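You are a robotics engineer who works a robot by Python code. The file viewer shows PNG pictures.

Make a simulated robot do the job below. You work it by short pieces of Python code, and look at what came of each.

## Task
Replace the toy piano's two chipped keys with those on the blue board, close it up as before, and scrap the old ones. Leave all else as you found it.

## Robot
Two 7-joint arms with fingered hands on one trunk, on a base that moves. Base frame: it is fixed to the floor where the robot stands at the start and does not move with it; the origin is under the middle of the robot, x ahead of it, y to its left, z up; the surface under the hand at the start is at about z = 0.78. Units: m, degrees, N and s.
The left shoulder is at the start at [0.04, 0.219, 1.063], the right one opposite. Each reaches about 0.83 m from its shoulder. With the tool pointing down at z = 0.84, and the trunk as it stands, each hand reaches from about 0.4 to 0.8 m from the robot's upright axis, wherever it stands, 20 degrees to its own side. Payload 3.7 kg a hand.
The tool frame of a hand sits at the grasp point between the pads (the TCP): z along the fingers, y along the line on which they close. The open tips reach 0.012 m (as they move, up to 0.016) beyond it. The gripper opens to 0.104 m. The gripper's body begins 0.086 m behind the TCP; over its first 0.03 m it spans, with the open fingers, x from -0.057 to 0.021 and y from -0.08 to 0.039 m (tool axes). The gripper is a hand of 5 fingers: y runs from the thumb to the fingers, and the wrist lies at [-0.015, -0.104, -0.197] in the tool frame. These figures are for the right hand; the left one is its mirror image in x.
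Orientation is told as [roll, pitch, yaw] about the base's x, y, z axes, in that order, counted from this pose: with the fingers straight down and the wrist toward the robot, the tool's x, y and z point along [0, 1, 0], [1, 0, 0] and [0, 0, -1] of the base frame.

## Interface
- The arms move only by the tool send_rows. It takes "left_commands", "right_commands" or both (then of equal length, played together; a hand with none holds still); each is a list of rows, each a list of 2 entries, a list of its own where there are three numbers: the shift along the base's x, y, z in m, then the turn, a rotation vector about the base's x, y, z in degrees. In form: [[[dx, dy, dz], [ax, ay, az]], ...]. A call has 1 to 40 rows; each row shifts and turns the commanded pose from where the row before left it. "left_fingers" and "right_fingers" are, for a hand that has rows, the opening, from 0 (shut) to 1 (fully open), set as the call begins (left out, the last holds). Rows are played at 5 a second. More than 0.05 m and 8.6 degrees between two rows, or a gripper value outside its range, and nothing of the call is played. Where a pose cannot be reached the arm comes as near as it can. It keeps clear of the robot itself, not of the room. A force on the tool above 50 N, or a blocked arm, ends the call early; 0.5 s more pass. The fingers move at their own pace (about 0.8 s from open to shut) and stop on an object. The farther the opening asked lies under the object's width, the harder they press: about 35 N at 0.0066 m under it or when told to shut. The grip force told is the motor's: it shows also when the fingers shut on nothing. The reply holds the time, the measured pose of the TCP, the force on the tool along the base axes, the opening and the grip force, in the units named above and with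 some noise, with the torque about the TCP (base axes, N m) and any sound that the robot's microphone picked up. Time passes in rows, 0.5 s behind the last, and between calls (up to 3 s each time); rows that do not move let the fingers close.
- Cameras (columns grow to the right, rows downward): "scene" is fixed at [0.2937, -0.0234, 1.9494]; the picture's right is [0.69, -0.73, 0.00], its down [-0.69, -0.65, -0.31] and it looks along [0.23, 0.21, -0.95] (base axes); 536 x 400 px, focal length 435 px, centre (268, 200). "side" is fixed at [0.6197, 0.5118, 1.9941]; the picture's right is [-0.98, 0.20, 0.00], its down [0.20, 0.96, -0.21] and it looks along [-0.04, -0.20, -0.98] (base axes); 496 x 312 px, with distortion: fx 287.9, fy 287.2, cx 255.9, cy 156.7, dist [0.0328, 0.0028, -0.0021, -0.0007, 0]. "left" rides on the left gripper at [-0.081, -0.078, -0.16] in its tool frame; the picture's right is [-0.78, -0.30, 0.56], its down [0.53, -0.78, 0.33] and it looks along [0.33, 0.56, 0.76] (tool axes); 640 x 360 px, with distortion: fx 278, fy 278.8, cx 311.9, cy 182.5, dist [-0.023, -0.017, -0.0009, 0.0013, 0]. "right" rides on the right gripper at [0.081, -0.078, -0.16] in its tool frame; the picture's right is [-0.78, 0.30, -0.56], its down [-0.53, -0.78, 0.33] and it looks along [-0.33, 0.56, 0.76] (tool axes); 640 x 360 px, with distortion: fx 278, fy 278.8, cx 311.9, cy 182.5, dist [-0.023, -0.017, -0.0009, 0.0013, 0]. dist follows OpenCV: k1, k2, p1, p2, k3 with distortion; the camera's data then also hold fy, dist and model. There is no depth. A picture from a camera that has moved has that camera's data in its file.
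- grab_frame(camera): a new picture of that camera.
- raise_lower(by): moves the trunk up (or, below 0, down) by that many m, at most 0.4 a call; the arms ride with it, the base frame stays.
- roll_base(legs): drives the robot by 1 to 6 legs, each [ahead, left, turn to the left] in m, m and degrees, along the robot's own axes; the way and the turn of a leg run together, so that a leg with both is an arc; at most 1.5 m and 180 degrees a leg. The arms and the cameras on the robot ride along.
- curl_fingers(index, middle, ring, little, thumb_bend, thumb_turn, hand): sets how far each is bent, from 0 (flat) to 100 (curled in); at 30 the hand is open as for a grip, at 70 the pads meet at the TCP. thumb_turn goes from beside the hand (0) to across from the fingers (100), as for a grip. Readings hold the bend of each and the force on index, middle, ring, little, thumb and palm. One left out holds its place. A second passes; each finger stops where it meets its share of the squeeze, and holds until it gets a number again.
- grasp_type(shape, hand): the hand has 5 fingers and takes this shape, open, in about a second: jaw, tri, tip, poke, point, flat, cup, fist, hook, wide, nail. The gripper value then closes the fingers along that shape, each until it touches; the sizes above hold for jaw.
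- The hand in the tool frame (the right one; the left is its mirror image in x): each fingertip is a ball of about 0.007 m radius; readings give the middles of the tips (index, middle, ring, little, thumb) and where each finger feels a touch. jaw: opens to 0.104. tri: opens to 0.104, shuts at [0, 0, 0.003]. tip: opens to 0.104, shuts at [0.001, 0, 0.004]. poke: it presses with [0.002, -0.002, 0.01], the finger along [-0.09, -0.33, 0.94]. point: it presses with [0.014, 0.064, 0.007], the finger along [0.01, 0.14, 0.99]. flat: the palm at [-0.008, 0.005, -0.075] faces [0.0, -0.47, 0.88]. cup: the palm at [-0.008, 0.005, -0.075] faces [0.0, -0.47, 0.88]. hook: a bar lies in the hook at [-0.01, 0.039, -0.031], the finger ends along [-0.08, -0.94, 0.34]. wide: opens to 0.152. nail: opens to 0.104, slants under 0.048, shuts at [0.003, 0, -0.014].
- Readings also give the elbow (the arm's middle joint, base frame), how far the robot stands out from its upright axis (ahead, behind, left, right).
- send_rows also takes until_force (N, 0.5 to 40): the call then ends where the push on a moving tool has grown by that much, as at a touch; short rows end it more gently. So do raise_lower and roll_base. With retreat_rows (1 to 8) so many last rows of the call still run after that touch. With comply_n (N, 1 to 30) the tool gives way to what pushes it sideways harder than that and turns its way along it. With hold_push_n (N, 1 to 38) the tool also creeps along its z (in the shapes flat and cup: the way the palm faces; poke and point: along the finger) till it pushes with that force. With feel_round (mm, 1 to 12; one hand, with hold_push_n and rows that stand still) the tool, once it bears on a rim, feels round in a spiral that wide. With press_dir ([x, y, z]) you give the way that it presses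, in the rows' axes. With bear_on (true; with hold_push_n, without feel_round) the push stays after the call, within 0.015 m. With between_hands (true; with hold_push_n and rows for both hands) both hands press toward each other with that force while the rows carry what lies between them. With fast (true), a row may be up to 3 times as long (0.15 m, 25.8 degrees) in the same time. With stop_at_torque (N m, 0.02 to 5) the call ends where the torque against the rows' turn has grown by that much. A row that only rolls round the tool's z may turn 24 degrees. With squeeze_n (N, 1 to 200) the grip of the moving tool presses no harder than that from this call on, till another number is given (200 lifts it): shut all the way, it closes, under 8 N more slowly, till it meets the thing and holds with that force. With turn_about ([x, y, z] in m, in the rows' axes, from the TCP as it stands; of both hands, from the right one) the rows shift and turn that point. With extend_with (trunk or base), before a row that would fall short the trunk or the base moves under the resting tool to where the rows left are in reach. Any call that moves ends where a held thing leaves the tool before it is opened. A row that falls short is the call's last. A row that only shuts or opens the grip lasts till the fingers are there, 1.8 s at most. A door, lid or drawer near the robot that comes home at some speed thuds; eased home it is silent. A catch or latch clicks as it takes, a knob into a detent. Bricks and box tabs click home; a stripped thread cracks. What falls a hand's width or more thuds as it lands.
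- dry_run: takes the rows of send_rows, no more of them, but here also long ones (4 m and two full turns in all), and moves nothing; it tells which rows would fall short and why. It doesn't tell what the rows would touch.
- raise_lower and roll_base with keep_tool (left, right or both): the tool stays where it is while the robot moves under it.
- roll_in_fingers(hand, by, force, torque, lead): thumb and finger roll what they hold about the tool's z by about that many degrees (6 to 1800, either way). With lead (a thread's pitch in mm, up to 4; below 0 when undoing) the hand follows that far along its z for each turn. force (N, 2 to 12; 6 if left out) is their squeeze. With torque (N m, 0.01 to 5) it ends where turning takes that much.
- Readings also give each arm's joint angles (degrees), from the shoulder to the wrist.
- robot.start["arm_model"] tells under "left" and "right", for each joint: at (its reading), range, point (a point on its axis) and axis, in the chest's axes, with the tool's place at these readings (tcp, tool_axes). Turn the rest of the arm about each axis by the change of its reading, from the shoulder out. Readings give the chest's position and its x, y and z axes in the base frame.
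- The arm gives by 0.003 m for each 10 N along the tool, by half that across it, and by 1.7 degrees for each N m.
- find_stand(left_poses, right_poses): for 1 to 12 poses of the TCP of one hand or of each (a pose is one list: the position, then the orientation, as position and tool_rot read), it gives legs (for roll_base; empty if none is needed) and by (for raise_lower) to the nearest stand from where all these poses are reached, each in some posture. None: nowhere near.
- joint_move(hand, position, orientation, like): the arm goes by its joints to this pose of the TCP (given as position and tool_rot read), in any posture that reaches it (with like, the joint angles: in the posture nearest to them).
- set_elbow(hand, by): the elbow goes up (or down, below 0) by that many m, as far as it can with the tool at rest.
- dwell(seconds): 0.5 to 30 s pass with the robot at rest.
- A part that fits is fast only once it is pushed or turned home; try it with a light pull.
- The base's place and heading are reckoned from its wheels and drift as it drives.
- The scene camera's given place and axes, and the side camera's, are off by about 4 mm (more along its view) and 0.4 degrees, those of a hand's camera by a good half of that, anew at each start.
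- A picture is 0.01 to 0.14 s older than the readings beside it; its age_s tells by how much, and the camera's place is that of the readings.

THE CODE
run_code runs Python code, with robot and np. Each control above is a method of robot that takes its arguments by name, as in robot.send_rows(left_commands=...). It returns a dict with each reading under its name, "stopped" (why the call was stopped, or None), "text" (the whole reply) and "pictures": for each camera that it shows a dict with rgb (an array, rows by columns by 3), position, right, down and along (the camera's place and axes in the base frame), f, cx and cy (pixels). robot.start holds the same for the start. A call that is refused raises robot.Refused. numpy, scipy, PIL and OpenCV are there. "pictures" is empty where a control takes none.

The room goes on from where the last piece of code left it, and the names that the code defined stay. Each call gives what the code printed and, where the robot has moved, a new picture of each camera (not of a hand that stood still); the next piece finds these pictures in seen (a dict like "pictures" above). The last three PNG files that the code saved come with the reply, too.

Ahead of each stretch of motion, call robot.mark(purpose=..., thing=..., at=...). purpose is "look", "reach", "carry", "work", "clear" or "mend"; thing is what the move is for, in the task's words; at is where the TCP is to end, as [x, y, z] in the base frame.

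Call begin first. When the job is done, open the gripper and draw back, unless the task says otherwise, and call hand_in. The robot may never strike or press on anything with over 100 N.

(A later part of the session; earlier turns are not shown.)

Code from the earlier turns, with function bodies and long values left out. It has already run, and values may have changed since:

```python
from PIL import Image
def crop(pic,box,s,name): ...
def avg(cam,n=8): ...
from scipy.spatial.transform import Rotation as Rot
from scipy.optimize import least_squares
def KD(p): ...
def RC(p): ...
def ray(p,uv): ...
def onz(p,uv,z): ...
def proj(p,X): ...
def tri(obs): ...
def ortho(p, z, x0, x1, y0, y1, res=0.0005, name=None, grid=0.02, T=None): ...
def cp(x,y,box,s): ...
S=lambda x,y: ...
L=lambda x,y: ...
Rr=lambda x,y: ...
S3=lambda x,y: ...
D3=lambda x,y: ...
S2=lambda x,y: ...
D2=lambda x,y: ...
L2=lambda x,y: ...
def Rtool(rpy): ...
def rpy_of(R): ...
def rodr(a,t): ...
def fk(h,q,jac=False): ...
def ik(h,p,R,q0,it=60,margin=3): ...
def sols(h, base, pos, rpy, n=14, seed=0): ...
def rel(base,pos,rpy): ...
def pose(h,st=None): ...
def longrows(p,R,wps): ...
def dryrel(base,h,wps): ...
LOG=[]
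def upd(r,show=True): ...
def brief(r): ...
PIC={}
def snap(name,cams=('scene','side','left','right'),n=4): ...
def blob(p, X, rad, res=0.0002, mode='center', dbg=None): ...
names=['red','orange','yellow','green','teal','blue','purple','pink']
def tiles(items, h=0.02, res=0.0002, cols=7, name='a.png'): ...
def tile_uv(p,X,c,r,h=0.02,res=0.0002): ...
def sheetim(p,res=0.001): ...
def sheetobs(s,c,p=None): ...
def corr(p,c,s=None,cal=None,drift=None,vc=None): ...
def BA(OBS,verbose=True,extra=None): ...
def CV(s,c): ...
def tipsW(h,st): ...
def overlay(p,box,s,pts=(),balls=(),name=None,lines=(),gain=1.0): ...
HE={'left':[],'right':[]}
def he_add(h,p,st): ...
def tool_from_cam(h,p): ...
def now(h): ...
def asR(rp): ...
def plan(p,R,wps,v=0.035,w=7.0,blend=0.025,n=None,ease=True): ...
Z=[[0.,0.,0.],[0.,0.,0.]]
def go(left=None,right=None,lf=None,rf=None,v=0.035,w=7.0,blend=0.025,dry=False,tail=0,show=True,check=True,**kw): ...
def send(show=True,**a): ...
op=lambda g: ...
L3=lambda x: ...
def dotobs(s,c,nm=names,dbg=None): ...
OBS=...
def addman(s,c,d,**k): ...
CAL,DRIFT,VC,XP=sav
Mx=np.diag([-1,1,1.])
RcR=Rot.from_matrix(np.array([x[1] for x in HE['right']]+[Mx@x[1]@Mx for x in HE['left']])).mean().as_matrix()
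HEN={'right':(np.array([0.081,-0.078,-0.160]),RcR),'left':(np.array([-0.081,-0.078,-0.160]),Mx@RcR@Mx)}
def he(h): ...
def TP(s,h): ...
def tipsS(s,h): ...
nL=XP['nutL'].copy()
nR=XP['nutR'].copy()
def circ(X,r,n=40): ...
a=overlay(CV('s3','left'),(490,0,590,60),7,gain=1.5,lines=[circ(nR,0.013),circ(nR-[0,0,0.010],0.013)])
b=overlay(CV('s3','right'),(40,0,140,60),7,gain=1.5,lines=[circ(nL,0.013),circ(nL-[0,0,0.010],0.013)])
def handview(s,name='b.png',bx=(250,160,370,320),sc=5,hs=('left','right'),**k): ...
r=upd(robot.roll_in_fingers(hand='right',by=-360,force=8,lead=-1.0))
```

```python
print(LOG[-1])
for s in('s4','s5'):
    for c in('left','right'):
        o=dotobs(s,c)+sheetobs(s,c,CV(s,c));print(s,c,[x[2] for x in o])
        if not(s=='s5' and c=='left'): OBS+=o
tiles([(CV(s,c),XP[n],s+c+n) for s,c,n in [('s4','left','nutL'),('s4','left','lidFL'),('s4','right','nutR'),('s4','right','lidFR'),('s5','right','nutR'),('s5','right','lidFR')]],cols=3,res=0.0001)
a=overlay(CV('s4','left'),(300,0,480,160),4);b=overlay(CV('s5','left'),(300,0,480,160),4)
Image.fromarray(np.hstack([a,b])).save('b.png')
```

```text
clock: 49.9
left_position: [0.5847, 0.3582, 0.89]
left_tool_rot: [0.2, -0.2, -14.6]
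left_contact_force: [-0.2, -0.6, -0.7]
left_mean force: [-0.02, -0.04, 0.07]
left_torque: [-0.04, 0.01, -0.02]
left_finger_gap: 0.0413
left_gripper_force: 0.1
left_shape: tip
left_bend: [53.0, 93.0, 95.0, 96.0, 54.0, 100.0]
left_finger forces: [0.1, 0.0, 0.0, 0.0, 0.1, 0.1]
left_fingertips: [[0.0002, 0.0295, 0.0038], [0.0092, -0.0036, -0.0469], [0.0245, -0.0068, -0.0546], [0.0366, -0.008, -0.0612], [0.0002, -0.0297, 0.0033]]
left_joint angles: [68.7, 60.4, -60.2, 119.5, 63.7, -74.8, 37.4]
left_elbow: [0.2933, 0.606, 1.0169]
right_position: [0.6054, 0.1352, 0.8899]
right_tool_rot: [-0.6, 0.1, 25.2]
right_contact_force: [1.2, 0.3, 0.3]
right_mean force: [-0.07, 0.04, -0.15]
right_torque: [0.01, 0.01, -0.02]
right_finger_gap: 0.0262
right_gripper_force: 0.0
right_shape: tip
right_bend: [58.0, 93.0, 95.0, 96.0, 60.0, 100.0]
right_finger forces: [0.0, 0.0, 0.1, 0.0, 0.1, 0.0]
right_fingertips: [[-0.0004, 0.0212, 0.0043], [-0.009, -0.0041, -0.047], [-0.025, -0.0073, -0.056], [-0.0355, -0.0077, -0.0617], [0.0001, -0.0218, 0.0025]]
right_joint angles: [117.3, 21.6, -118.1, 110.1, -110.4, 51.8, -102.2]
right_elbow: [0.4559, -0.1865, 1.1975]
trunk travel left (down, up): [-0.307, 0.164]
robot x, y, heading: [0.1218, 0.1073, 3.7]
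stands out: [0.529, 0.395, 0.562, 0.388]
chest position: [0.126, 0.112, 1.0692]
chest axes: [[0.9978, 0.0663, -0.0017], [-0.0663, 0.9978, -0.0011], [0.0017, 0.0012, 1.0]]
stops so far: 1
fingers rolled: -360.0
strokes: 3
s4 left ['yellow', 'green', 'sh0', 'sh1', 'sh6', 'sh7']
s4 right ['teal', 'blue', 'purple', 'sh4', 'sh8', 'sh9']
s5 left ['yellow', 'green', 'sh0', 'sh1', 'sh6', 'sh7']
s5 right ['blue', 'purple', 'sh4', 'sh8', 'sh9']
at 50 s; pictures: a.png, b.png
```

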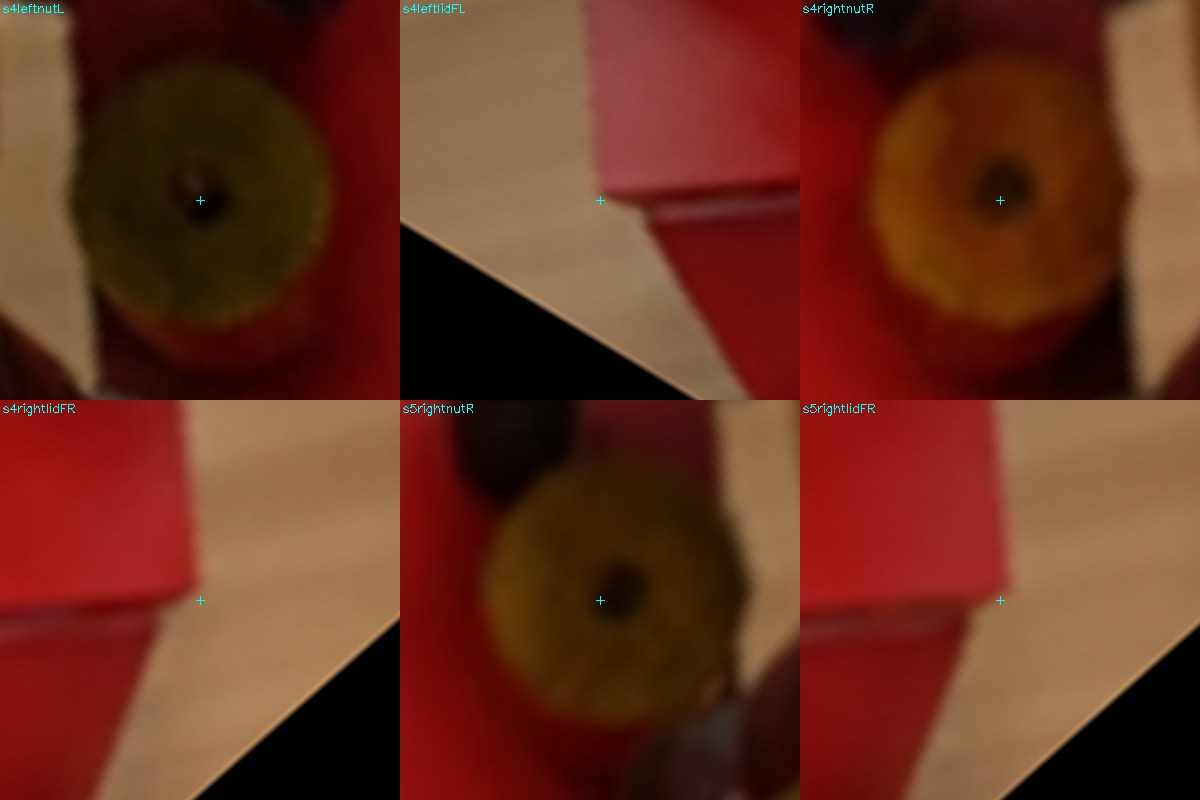

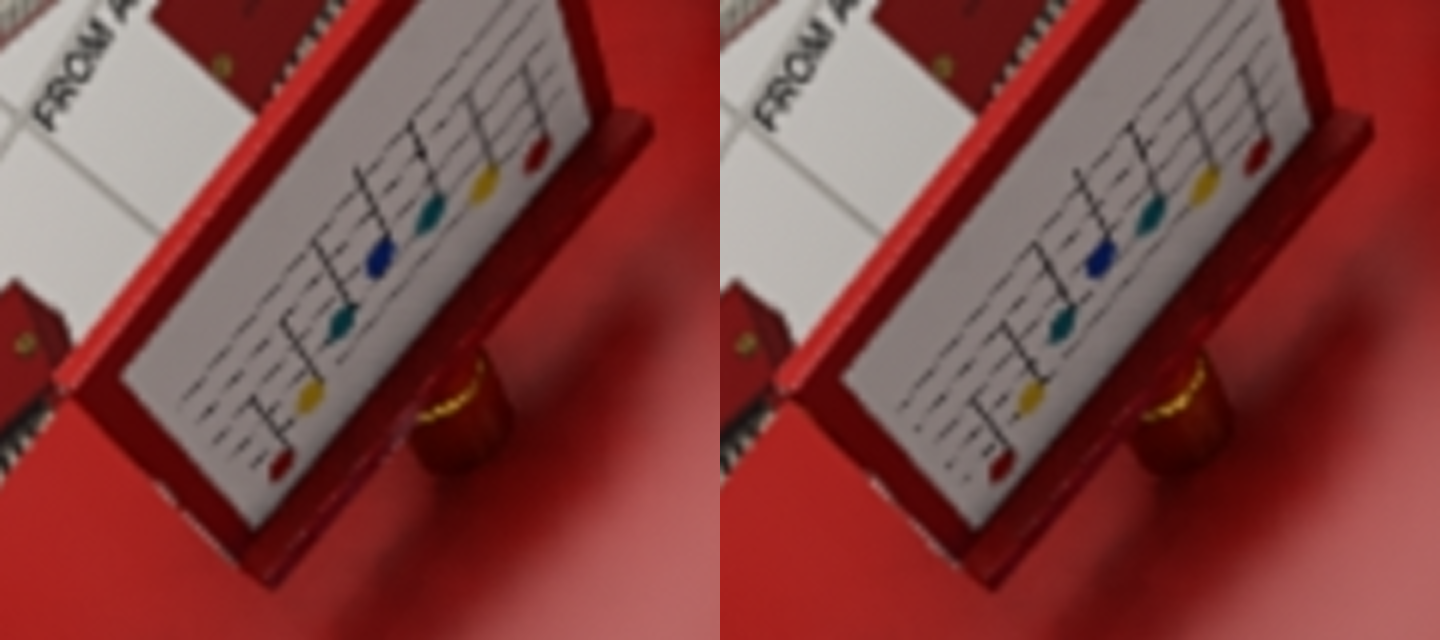

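```python
k=dict(res=0.0001)
addman('s4','left',{'nutL':(201,193),'lidFL':(201,193)},**k);addman('s4','right',{'nutR':(202,188),'lidFR':(196,192)},**k);addman('s5','right',{'lidFR':(208,192)},**k)
uv5=tile_uv(CV('s5','right'),XP['nutR'],217,189,**k)
def pnp(p,X,uv,sp=0.003,sr=0.004):
    X=np.array(X);uv=np.array(uv)
    def mk(d):
        q=dict(p);q['position']=np.array(p['position'])+d[:3];q['right'],q['down'],q['along']=RC(p)@Rot.from_rotvec(d[3:]).as_matrix().T;return q
    r=least_squares(lambda d:np.r_[((proj(mk(d),X)-uv)/0.2).ravel(),d[:3]/sp,d[3:]/sr],np.zeros(6),x_scale=0.001,loss='soft_l1',f_scale=2)
    return mk(r.x),r.x,np.sqrt(np.mean((r.fun[:-6]*0.2)**2))
for s in('s0','s1','s2','s3','s4','s5'):
    for h in HE:
        o=[x for x in OBS if x[0]==s and x[1]==h and x[2] in XP]
        if not o: continue
        p=corr(PIC[s][h],h,s,vc={});q,d,e=pnp(p,[XP[x[2]] for x in o],[x[3] for x in o])
        t=TP(s,h)[0];dt=d[:3]+np.cross(d[3:],t-p['position'])
        print(s,h,len(o),'img-cam',(dt*1e3).round(1),np.degrees(d[3:]).round(2),'rms %.2f'%e,'| read-cam',((PIC[s]['st'][h+'_position']-t)*1e3).round(1),(PIC[s]['st'][h+'_tool_rot']-rpy_of(TP(s,h)[1])).round(2))
        if s in('s4','s5') and h=='right':
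            uv=uv5 if s=='s5' else [x[3] for x in o if x[2]=='nutR'][0]
            oo,dd=ray(q,uv);tt=(XP['nutR']-oo)[:2]@dd[:2]/(dd[:2]@dd[:2]);print('   nut top',oo+tt*dd)
```

```text
s0 left 22 img-cam [-0.1  0.6 -0.3] [ 0.01 -0.01 -0.02] rms 0.07 | read-cam [0.2 0.  1.4] [-0.06  0.08  0.05]
s0 right 10 img-cam [-0.4  0.6 -0.1] [-0.1   0.02 -0.01] rms 0.11 | read-cam [-0.7  2.7  0. ] [-0.01 -0.07  0.02]
s1 left 19 img-cam [ 0.1 -0.7 -0.6] [-0.02 -0.03  0.02] rms 0.11 | read-cam [ 0.  -0.1  0.7] [-0.01 -0.01 -0.04]
s2 left 17 img-cam [-0.3  0.5  0.1] [ 0.07 -0.   -0.05] rms 0.08 | read-cam [1.6 0.6 1.7] [0.1  0.02 0.  ]
s2 right 21 img-cam [0.3 0.5 0.4] [-0.04 -0.05 -0.11] rms 0.18 | read-cam [3.2 2.1 0.7] [-0.06 -0.15 -0.06]
s3 left 14 img-cam [-0.1 -0.3  0.2] [-0.06 -0.    0.04] rms 0.09 | read-cam [ 2.1 -1.1  1.4] [-0.05 -0.1  -0.03]
s3 right 12 img-cam [ 0.1 -0.2  0.1] [-0.09  0.04  0.04] rms 0.09 | read-cam [0.8 0.4 0.1] [ 0.03 -0.03  0.14]
s4 left 8 img-cam [-0.4  0.4 -0.7] [ 0.08 -0.02  0.11] rms 0.11 | read-cam [ 0.5  0.6 -0.2] [0.2  0.06 0.08]
s4 right 8 img-cam [-0.8 -0.1 -0.2] [0.02 0.09 0.01] rms 0.19 | read-cam [ 1.4  0.6 -1. ] [-0.07  0.12 -0.01]
   nut top [0.6021 0.1345 0.8897]
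s5 right 6 img-cam [-0.9  1.4  0.8] [0.13 0.11 0.08] rms 0.15 | read-cam [1.3 2.  0.3] [-0.13 -0.03  0.07]
   nut top [0.6021 0.1344 0.8905]
at 50 s; pictures: none, as the robot has not moved
```

```python
r=upd(robot.roll_in_fingers(hand='right',by=-1440,force=8,lead=-0.9))
print(r['right_fingertips'])
def locate(s,c,extra=()):
    o=dotobs(s,c)+sheetobs(s,c,CV(s,c));o=[x for x in o if x[2] in XP]
    q,d,e=pnp(CV(s,c),[XP[x[2]] for x in o]+[x[0] for x in extra],[x[3] for x in o]+[x[1] for x in extra],sp=0.001,sr=0.002)
    t=TP(s,c)[0];dt=d[:3]+np.cross(d[3:],t-CV(s,c)['position']);print('locate',s,c,len(o),(dt*1e3).round(1),np.degrees(d[3:]).round(2),'rms %.2f'%e)
    return q,dt
snap('s6',('left','right'));print(TP('s6','right')[0]);q,_=locate('s6','right')
overlay(q,(255,170,365,310),8,gain=1.7,name='a.png',lines=[circ(nR+[0,0,dz],0.013) for dz in(0,0.004,0.008)]);
```

```text
t 122.0 stopped: None
  left [0.5847, 0.3582, 0.89] [0.2, -0.2, -14.6] F [1.2, 0.5, -0.2] T [-0.02, 0.03, 0.03] gap 0.0413 gf 0.0 ff [0.0, 0.0, 0.0, 0.1, 0.1, 0.0] 
     q [68.7, 60.4, -60.2, 119.5, 63.7, -74.8, 37.3] el [0.2933, 0.606, 1.0169]
  right [0.6037, 0.1337, 0.893] [-1.2, 0.7, 45.9] F [0.3, -0.9, -0.3] T [0.0, 0.02, 0.0] gap 0.0307 gf 0.2 ff [0.0, 0.1, 0.0, 0.0, 0.0, 0.0] 
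     q [115.1, 26.4, -116.4, 107.3, -99.9, 41.9, -133.6] el [0.4553, -0.2139, 1.1849]
  > left_mean force: [0.05, -0.04, 0.05]
  > right_mean force: [-0.16, -0.22, -0.19]
  > stops so far: 1
  > fingers rolled: -920.0
  > strokes: 6
[[-0.0003, 0.0229, 0.0043], [-0.0079, -0.0034, -0.0484], [-0.025, -0.0073, -0.056], [-0.0355, -0.0077, -0.0617], [-0.0005, -0.0218, 0.0026]]
[0.6032 0.1334 0.8933]
locate s6 right 12 [-0.6  0.6 -0.2] [-0.01  0.03 -0.07] rms 0.10
at 122 s; pictures: scene, right, side, a.png
```

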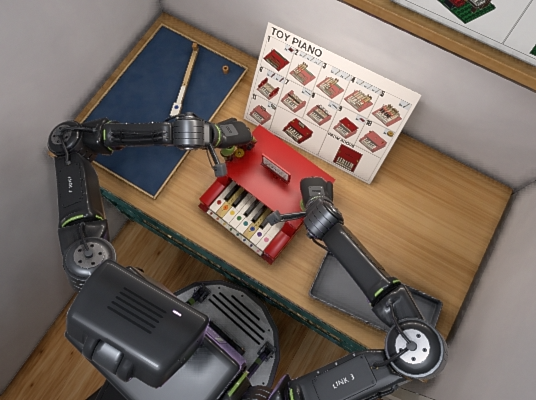

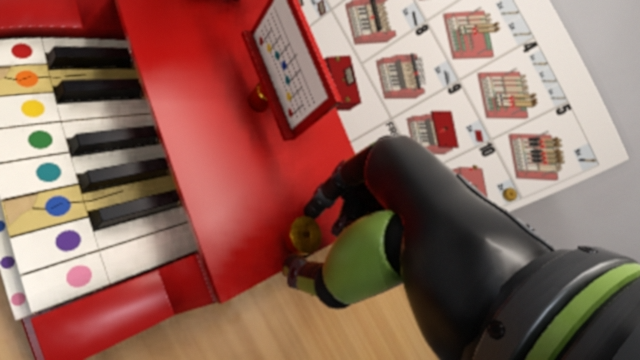

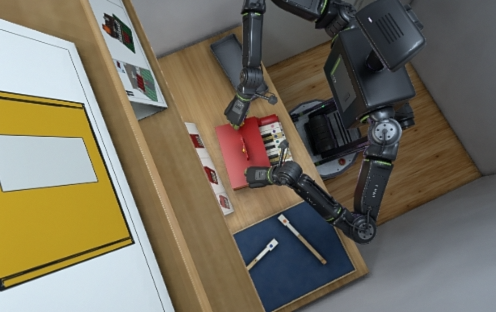

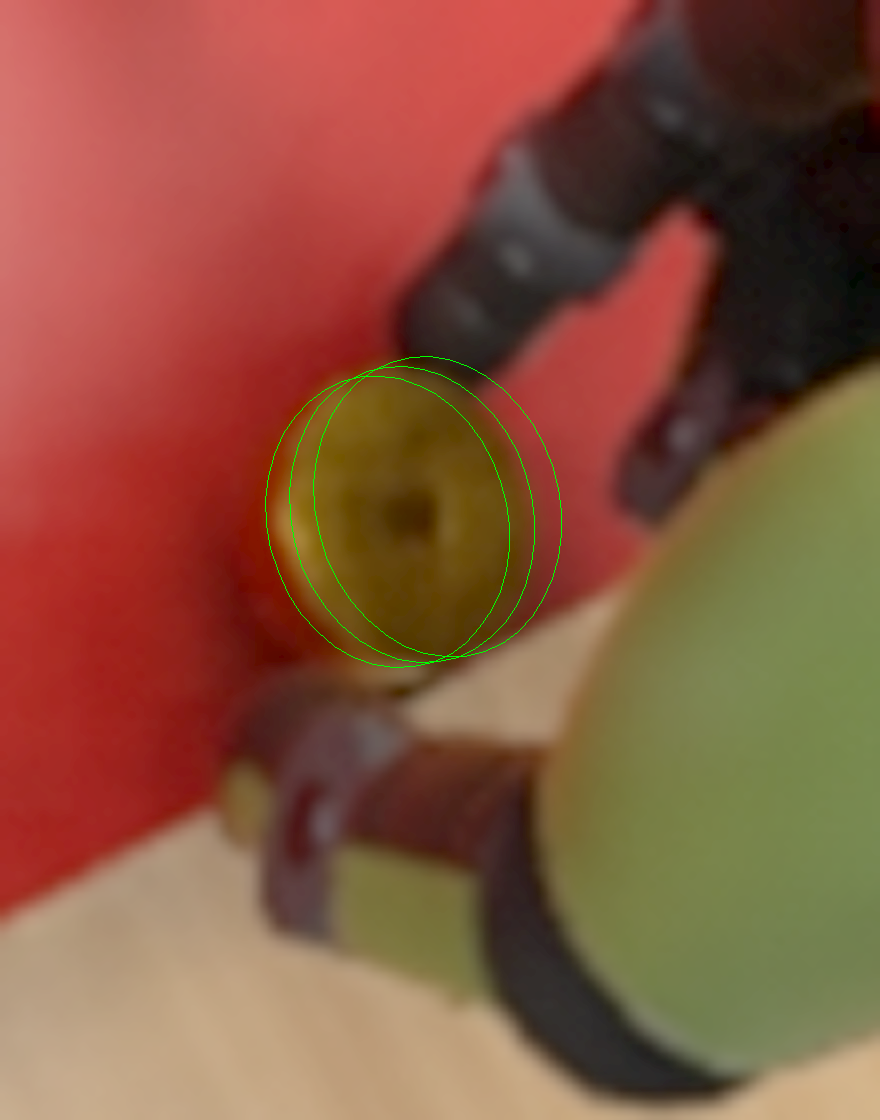

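```python
r=upd(robot.roll_in_fingers(hand='right',by=-1440,force=8,lead=-0.9))
snap('s7',('right',));print(TP('s7','right')[0]);q,_=locate('s7','right')
overlay(q,(255,170,365,310),8,gain=1.7,name='a.png',lines=[circ(nR+[0,0,dz],0.013) for dz in(0.004,0.008)]);
```

```text
t 153.3 stopped: it has come off its thread and is still held
  left [0.5847, 0.3581, 0.89] [0.1, -0.2, -14.8] F [-0.4, 0.6, 0.3] T [-0.01, 0.01, -0.02] gap 0.0413 gf 0.0 ff [0.0, 0.0, 0.0, 0.0, 0.1, 0.0] 
     q [68.7, 60.4, -60.2, 119.5, 63.7, -74.8, 37.3] el [0.2933, 0.606, 1.0169]
  right [0.605, 0.1358, 0.899] [-1.4, 1.0, 45.9] F [-0.3, 0.6, -0.3] T [-0.02, 0.03, -0.02] gap 0.0192 gf 7.9 ff [7.6, 0.1, 0.1, 0.1, 7.5, 0.0] 
     q [116.5, 25.9, -116.9, 106.9, -98.0, 41.8, -134.6] el [0.4523, -0.21, 1.1934]
  > right_touch: [[0.0005, 0.0126, 0.0042], -, -, -, [0.0003, -0.0124, 0.0033]]
  > stops so far: 1
  > fingers rolled: -360.0
  > strokes: 3
[0.6046 0.135  0.8997]
locate s7 right 12 [-1.5 -0.8 -0.4] [-0.09  0.07 -0.  ] rms 0.10
at 153 s; pictures: scene, right, side, a.png
```

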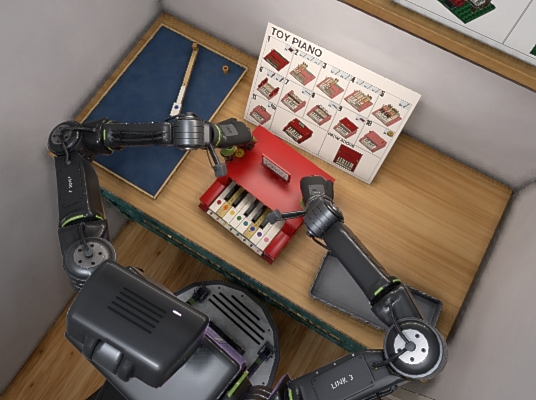

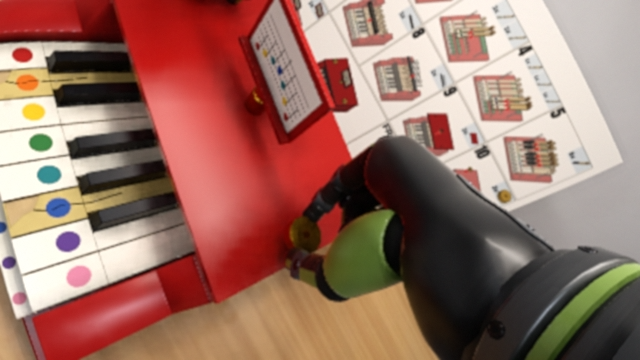

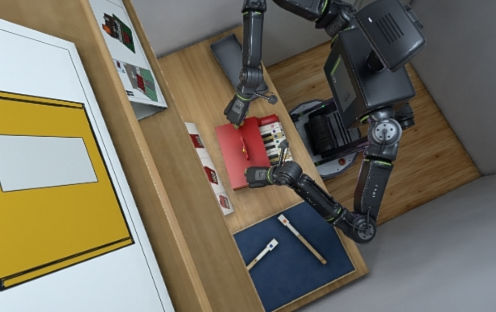

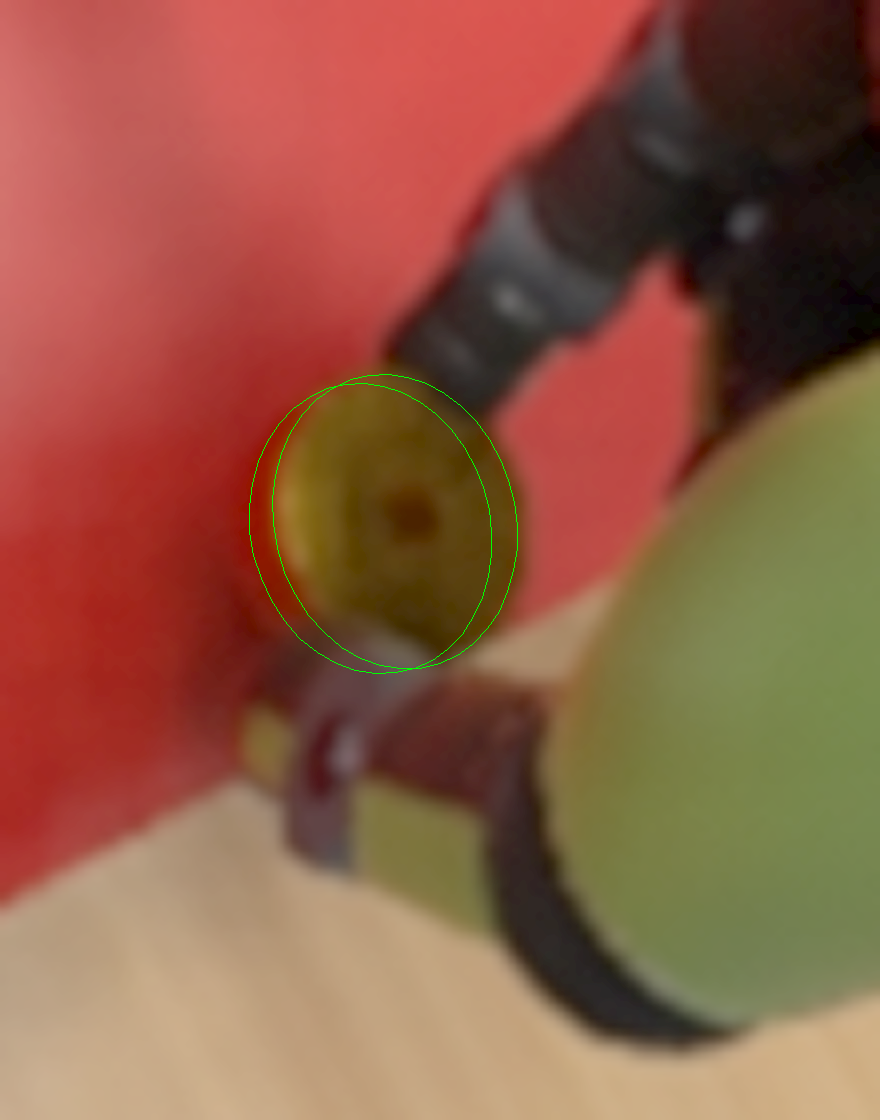

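```python
def Rz(d): return rodr([0,0,1.],np.radians(d))
p,R=now('right');Rp=Rz(-26)@R
PN={'R':np.array([0.675,0.055,0.797])}
robot.mark(purpose='carry',thing='right thumb nut (to the table)',at=L3(PN['R']))
r=go(right=[(p+[0,0,0.018],R)],v=0.008,show=False)
r=go(right=[(p+[0.01,-0.015,0.03],R),([0.668,0.062,0.905],Rp),(PN['R']+[0,0,0.012],Rp)],v=0.03)
snap('s8',('right','left'))
r=go(right=[(PN['R']+[0,0,-0.008],Rp)],v=0.003,until_force=2.5)
snap('s9',('right',));print(TP('s9','right')[0]);handview('s9',hs=('right',),sc=7)
```

```text
t 157.0 stopped: None
  left [0.5848, 0.3579, 0.89] [0.1, -0.2, -14.7] F [0.5, 0.4, 0.4] T [0.0, 0.01, -0.01] gap 0.0413 gf 0.1 ff [0.1, 0.0, 0.0, 0.0, 0.0, 0.0] 
     q [69.4, 60.2, -59.6, 119.4, 64.5, -75.7, 37.2] el [0.2961, 0.6092, 1.0106]
  right [0.6757, 0.0555, 0.8088] [-1.6, 0.9, 20.2] F [-1.4, -0.1, -0.8] T [-0.03, -0.02, -0.02] gap 0.019 gf 34.9 ff [29.8, 0.1, 0.1, 0.0, 29.9, 0.1] 
     q [108.3, 28.2, -125.1, 100.2, -117.1, 44.4, -108.4] el [0.4631, -0.2212, 1.1426]
  > right_touch: [[-0.0002, 0.0168, 0.0035], -, -, -, [-0.0003, -0.0092, 0.0016]]
  > right joints allow a turn about the tool's z of: [150.0, -20.0]
  > stops so far: 1
t 159.2 stopped: stopped in row 8 (right hand): the force on the tool changed by as much as was asked; the commanded pose now lies on the row's line, as far along as the tool got
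  left [0.5848, 0.3579, 0.8899] [0.1, -0.2, -14.7] F [-1.2, -0.5, -0.2] T [0.01, 0.0, -0.04] gap 0.0413 gf 0.1 ff [0.0, 0.0, 0.0, 0.0, 0.0, 0.0] 
     q [69.4, 60.2, -59.7, 119.3, 64.5, -75.7, 37.1] el [0.2961, 0.6092, 1.0106]
  right [0.6768, 0.0561, 0.7943] [-1.4, 0.6, 19.6] F [-0.7, 0.0, 1.2] T [0.03, 0.01, -0.04] gap 0.0194 gf 35.4 ff [29.8, 0.1, 0.0, 0.0, 30.0, 0.0] 
     q [106.0, 27.9, -125.1, 99.3, -120.2, 43.9, -106.0] el [0.4688, -0.2211, 1.1318]
  > right_touch: [[0.0, 0.0153, 0.0041], -, -, -, [0.0004, -0.0088, 0.0021]]
  > right joints allow a turn about the tool's z of: [140.0, -20.0]
  > stops so far: 1
  > stopped in row 8 (right hand): the force on the tool changed by as much as was asked; the commanded pose now lies on the row's line, as far along as the tool got
[0.6763 0.0563 0.7937]
at 159 s; pictures: scene, right, side, b.png
```

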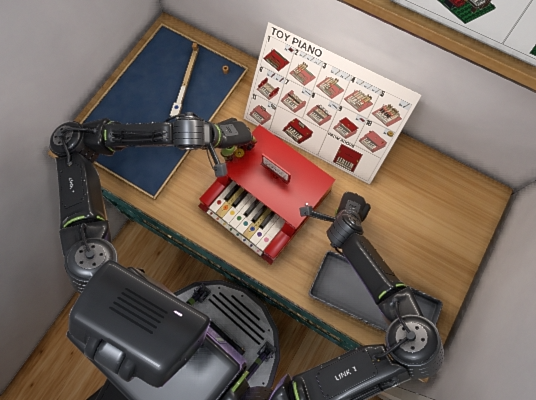

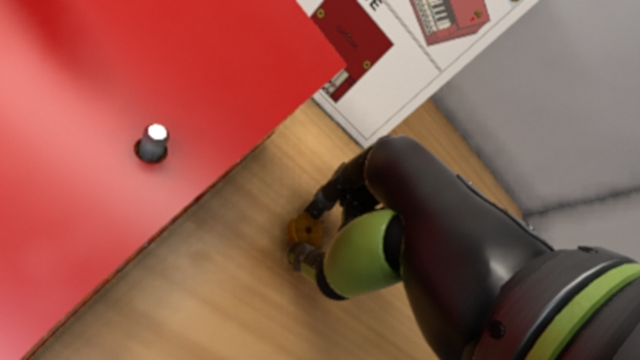

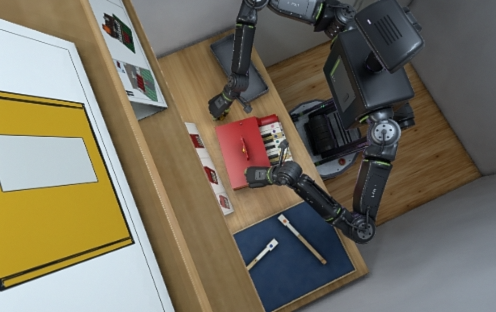

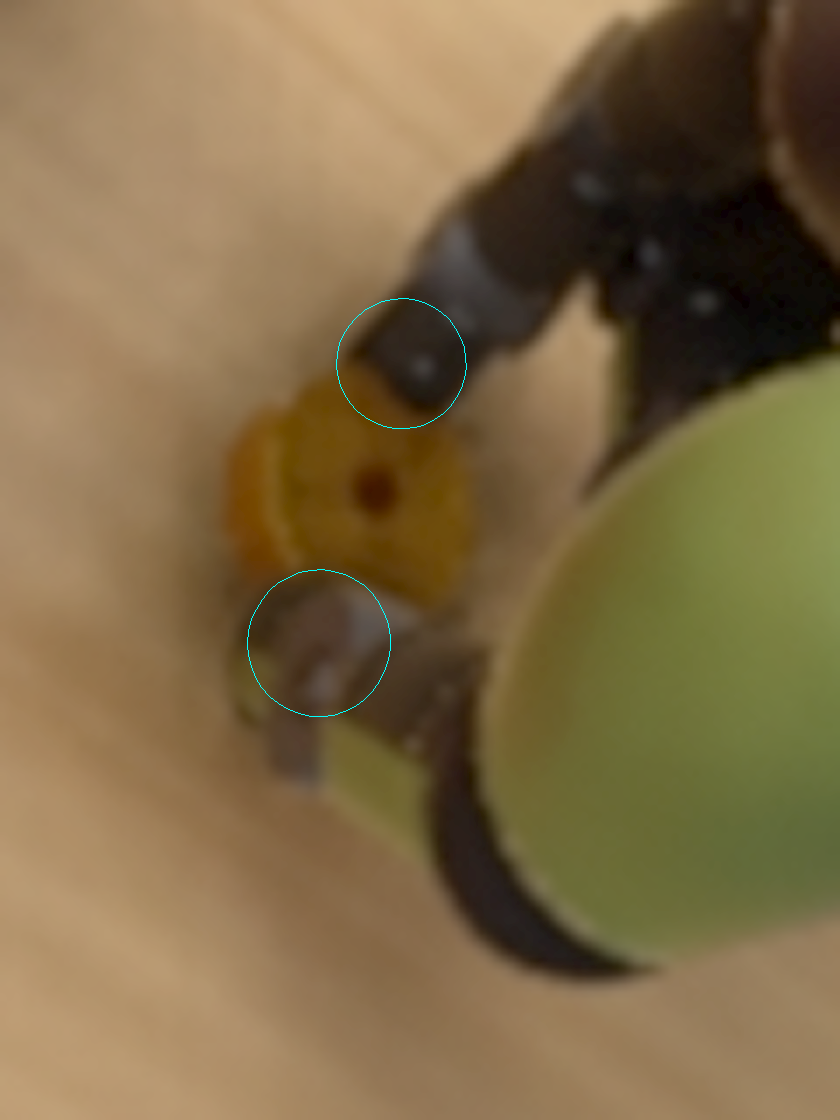

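```python
PN['R_tool']=now('right')
p,R=now('right')
robot.mark(purpose='clear',thing='right thumb nut',at=[0.665,-0.01,0.90])
send(right_commands=[Z,Z],right_fingers=op(0.046),show=False)
r=go(right=[(p+[0,0,0.04],R),([0.665,-0.01,0.90],[0,0,22])],show=False)
snap('s10',('right','scene'))
robot.mark(purpose='work',thing='left thumb nut (unscrew)',at=L3(nL))
r=upd(robot.roll_in_fingers(hand='left',by=-1800,force=8,lead=-0.9))
snap('s11',('left',));print(TP('s11','left')[0]);q,_=locate('s11','left')
overlay(q,(260,170,370,310),8,gain=1.7,name='a.png',lines=[circ(nL+[0,0,dz],0.013) for dz in(0,0.004)]);
```

```text
t 229.5 stopped: None
  left [0.5838, 0.3584, 0.8939] [-0.1, -1.0, 105.5] F [0.1, 0.2, -0.8] T [0.01, 0.01, 0.02] gap 0.0272 gf 0.0 ff [0.0, 0.0, 0.0, 0.1, 0.0, 0.0] 
     q [106.3, 27.8, -108.5, 91.8, 92.0, -115.1, 160.4] el [0.4213, 0.4819, 1.1418]
  right [0.6648, -0.011, 0.9015] [0.3, 0.3, 21.9] F [-0.2, 0.4, -0.6] T [0.07, 0.03, 0.02] gap 0.047 gf 0.1 ff [0.0, 0.0, 0.1, 0.0, 0.1, 0.0] 
     q [120.5, 42.5, -124.0, 106.5, -101.3, 45.6, -127.5] el [0.4095, -0.2949, 1.1827]
  > left_mean force: [0.49, 0.11, -0.39]
  > right_mean force: [-0.13, -0.04, -0.03]
  > stops so far: 1
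  > fingers rolled: -840.0
  > strokes: 6
[0.5844 0.3584 0.8934]
locate s11 left 3 [-3.9  0.2 -0.7] [0.02 0.06 0.14] rms 0.04
at 230 s; pictures: scene, right, left, side, a.png
```

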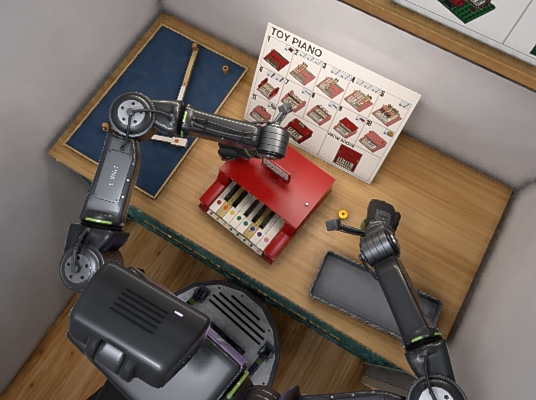

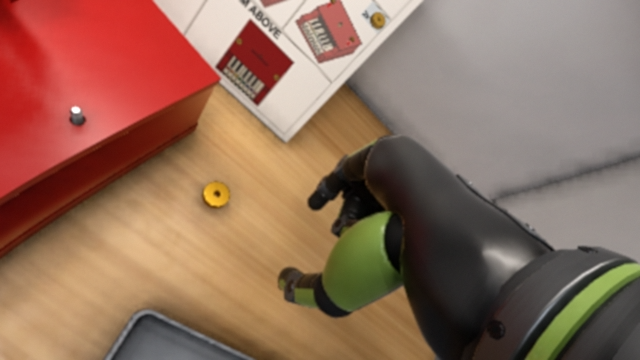

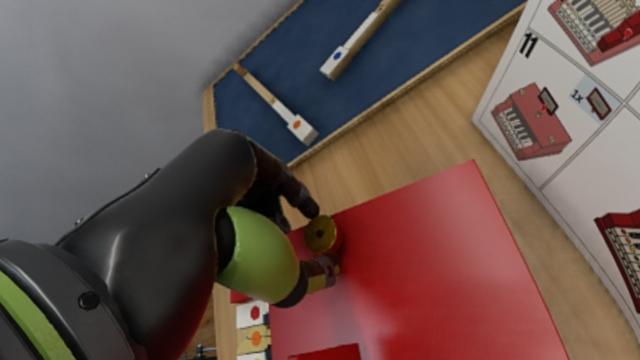

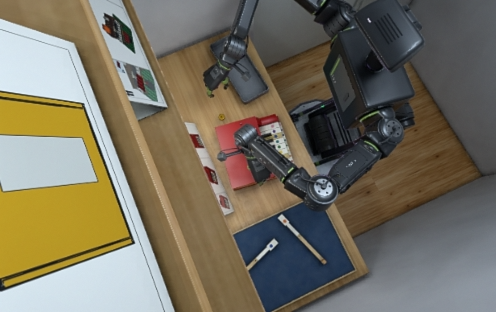

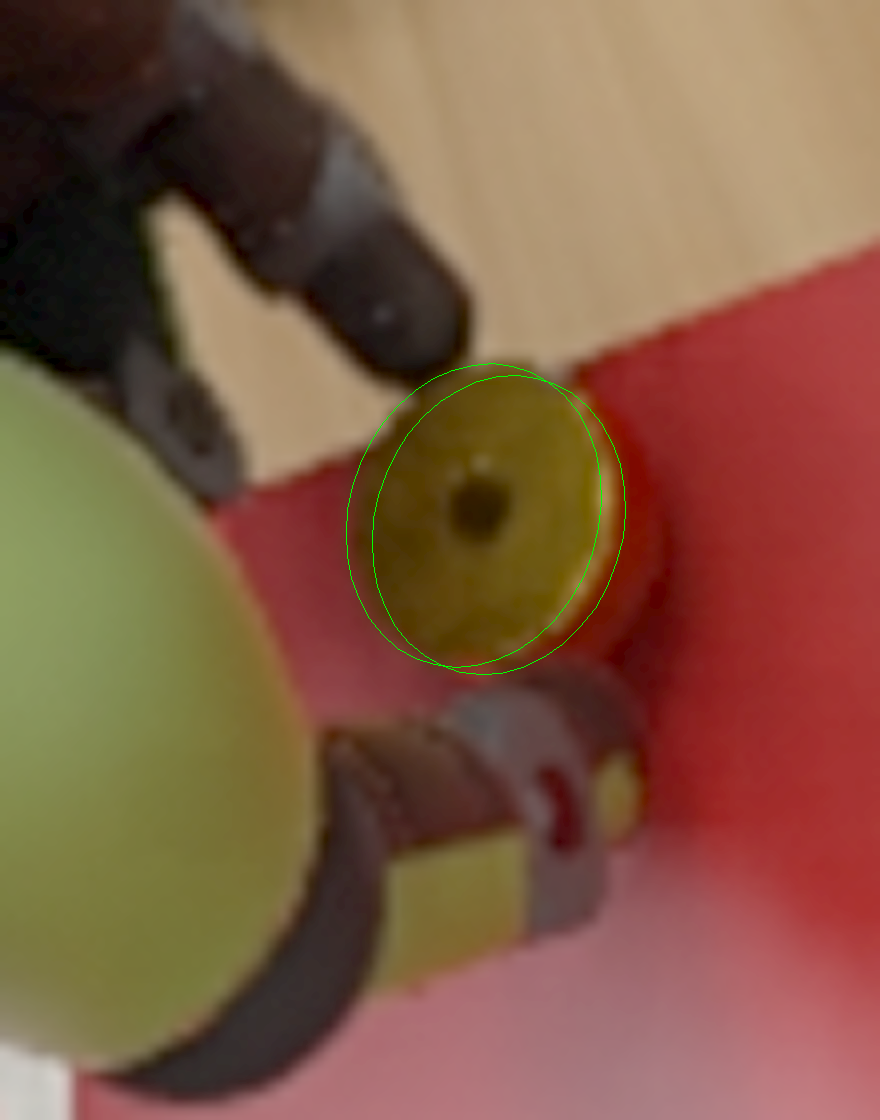

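```python
def scenecheck(s,nm=names):
    o=dotobs(s,'scene',nm);d=np.array([onz(CV(s,'scene'),x[3],XP[x[2]][2])-XP[x[2]] for x in o])
    print('scene dots',s,[x[2] for x in o],'\n',(d[:,:2]*1e3).round(1).T)
PIC['s11']['scene']=avg('scene',6);scenecheck('s0');scenecheck('s11')
r=upd(robot.roll_in_fingers(hand='left',by=-1800,force=8,lead=-0.9))
snap('s12',('left','scene'));print(TP('s12','left')[0]);q,_=locate('s12','left');scenecheck('s12')
overlay(q,(260,170,370,310),8,gain=1.7,name='a.png',lines=[circ(nL+[0,0,dz],0.013) for dz in(0.004,0.008)]);
```

```text
scene dots s0 ['red', 'orange', 'yellow', 'green', 'teal', 'blue', 'purple', 'pink'] 
 [[ 0.2  0.1 -0.   0.1 -0.3 -0.1  0.1 -0.1]
 [ 0.4  0.1  0.3  0.   0.2  0.4  0.1  0.2]]
scene dots s11 ['red', 'orange', 'yellow', 'green', 'teal', 'blue', 'purple', 'pink'] 
 [[ 0.2  0.2  0.1  0.1 -0.2 -0.1  0.   0. ]
 [ 0.4  0.1  0.3  0.   0.2  0.3  0.1  0.2]]
t 288.3 stopped: it has come off its thread and is still held
  left [0.5834, 0.36, 0.9014] [0.1, -1.3, 106.3] F [0.5, 0.6, 0.0] T [-0.03, -0.01, 0.0] gap 0.0187 gf 8.0 ff [7.7, 0.1, 0.0, 0.0, 7.6, 0.0] 
     q [111.8, 25.9, -114.7, 90.9, 97.1, -111.9, 159.9] el [0.4166, 0.4734, 1.1637]
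  right [0.6647, -0.011, 0.9011] [0.3, 0.3, 21.9] F [1.0, -0.1, -0.2] T [0.02, 0.01, 0.01] gap 0.047 gf 0.1 ff [0.0, 0.0, 0.1, 0.1, 0.0, 0.0] 
     q [120.8, 42.5, -123.8, 106.5, -100.7, 45.9, -127.9] el [0.4055, -0.2938, 1.1769]
  > left_touch: [[-0.0002, 0.0114, 0.0039], -, -, -, [-0.0009, -0.0134, 0.003]]
  > stops so far: 1
  > fingers rolled: -720.0
  > strokes: 5
[0.584  0.3588 0.8995]
locate s12 left 3 [-3.4 -0.2  0.8] [0.01 0.09 0.17] rms 0.08
scene dots s12 ['red', 'orange', 'yellow', 'green', 'teal', 'blue', 'purple', 'pink'] 
 [[ 0.2  0.2  0.2  0.1 -0.2 -0.1  0.  -0.1]
 [ 0.3  0.1  0.3  0.   0.2  0.3  0.1  0.2]]
at 288 s; pictures: scene, left, side, a.png
```

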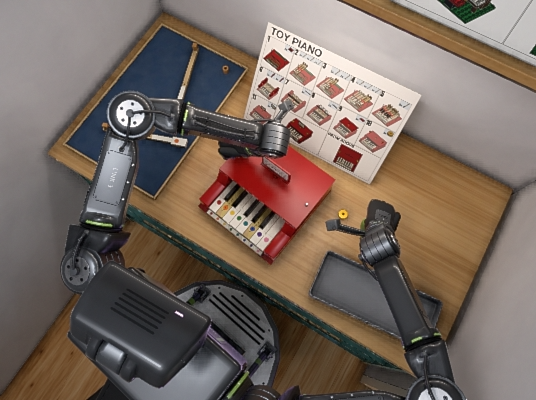

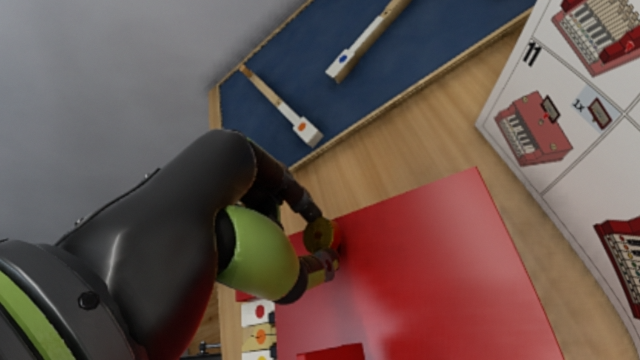

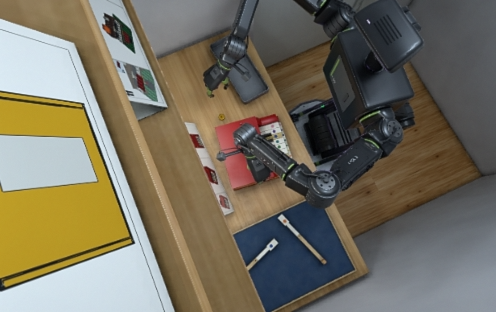

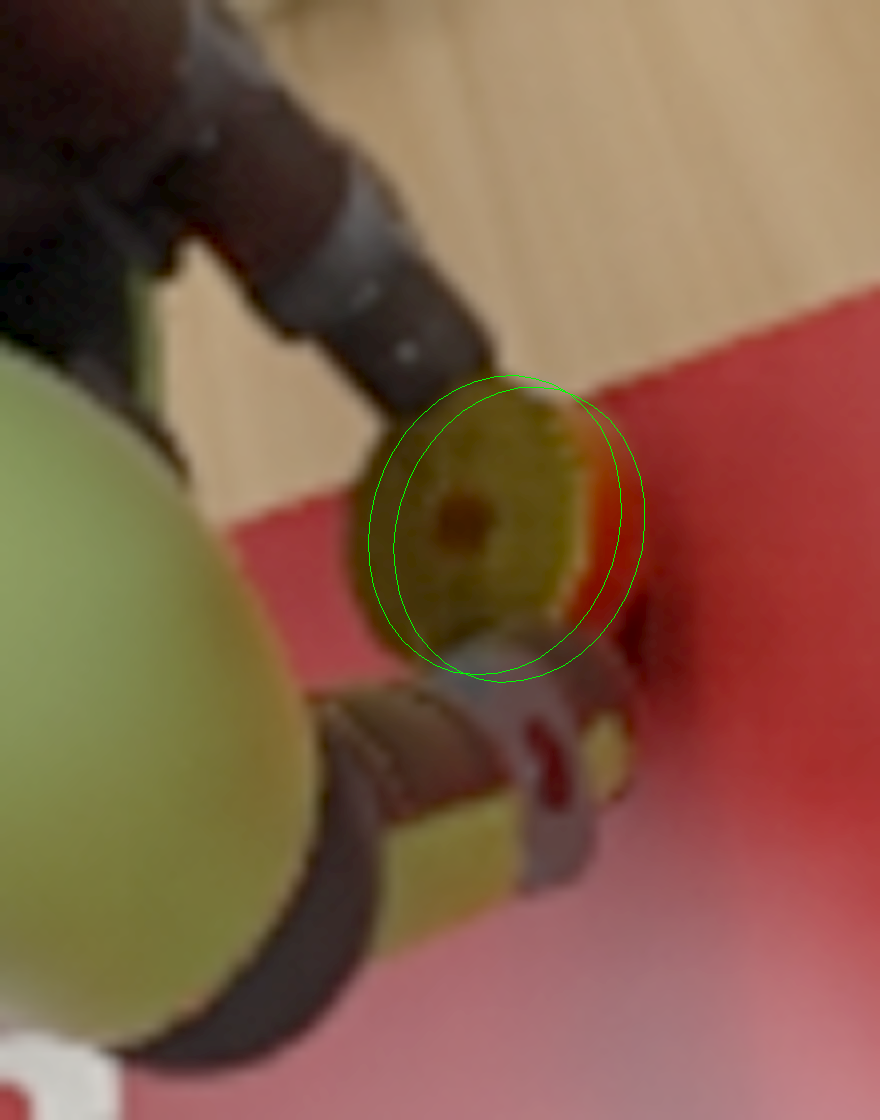

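```python
p,R=now('left');Rp=Rz(-91)@R
PN['L']=np.array([0.62,0.455,0.794])
robot.mark(purpose='carry',thing='left thumb nut (to the table)',at=L3(PN['L']))
r=go(left=[(p+[0,0,0.018],R)],v=0.008,show=False,squeeze_n=8)
r=go(left=[(p+[0.005,0.02,0.032],Rz(-15)@R),([0.615,0.45,0.91],Rp),(PN['L']+[0,0,0.012],Rp)],v=0.03,w=8)
snap('s13',('left',))
r=go(left=[(PN['L']+[0,0,-0.008],Rp)],v=0.003,until_force=2.5)
snap('s14',('left',));print(TP('s14','left')[0]);handview('s14',hs=('left',),sc=7)
```

```text
t 293.7 stopped: None
  left [0.6197, 0.4579, 0.807] [-0.3, -1.1, 15.2] F [0.6, -0.2, -0.4] T [-0.02, 0.0, -0.02] gap 0.0187 gf 8.1 ff [7.5, 0.0, 0.1, 0.0, 7.7, 0.1] 
     q [107.1, 62.3, -122.3, 110.5, 52.5, -55.0, 75.5] el [0.2882, 0.6144, 1.0956]
  right [0.665, -0.0095, 0.9013] [0.2, 0.3, 21.9] F [-1.3, -0.3, 0.4] T [0.04, 0.01, -0.02] gap 0.047 gf 0.0 ff [0.1, 0.0, 0.0, 0.0, 0.0, 0.0] 
     q [121.1, 42.5, -123.7, 106.3, -100.2, 46.1, -128.3] el [0.407, -0.2896, 1.1777]
  > left_touch: [[0.0006, 0.0119, 0.0051], -, -, -, [-0.0015, -0.0135, 0.0028]]
  > left joints allow a turn about the tool's z of: [200.0, -130.0]
  > stops so far: 1
t 295.6 stopped: stopped in row 7 (left hand): the force on the tool changed by as much as was asked; the commanded pose now lies on the row's line, as far along as the tool got
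  left [0.621, 0.4544, 0.7958] [0.4, -1.2, 15.2] F [-0.2, -0.3, 1.1] T [-0.02, 0.03, 0.0] gap 0.0186 gf 8.2 ff [7.9, 0.1, 0.0, 0.1, 7.9, 0.0] 
     q [105.0, 61.0, -122.2, 110.0, 50.1, -55.0, 77.6] el [0.2968, 0.611, 1.095]
  right [0.665, -0.0097, 0.901] [0.2, 0.3, 21.9] F [0.2, 0.0, -0.1] T [-0.01, -0.01, 0.01] gap 0.047 gf 0.0 ff [0.0, 0.0, 0.1, 0.1, 0.0, 0.0] 
     q [121.0, 42.5, -123.7, 106.3, -100.2, 46.1, -128.4] el [0.4077, -0.2923, 1.1759]
  > left_touch: [[0.0001, 0.0122, 0.004], -, -, -, [-0.0001, -0.0133, 0.0033]]
  > left joints allow a turn about the tool's z of: [30.0, -130.0]
  > stops so far: 1
  > stopped in row 7 (left hand): the force on the tool changed by as much as was asked; the commanded pose now lies on the row's line, as far along as the tool got
[0.6196 0.4539 0.7938]
at 296 s; pictures: scene, left, side, b.png
```

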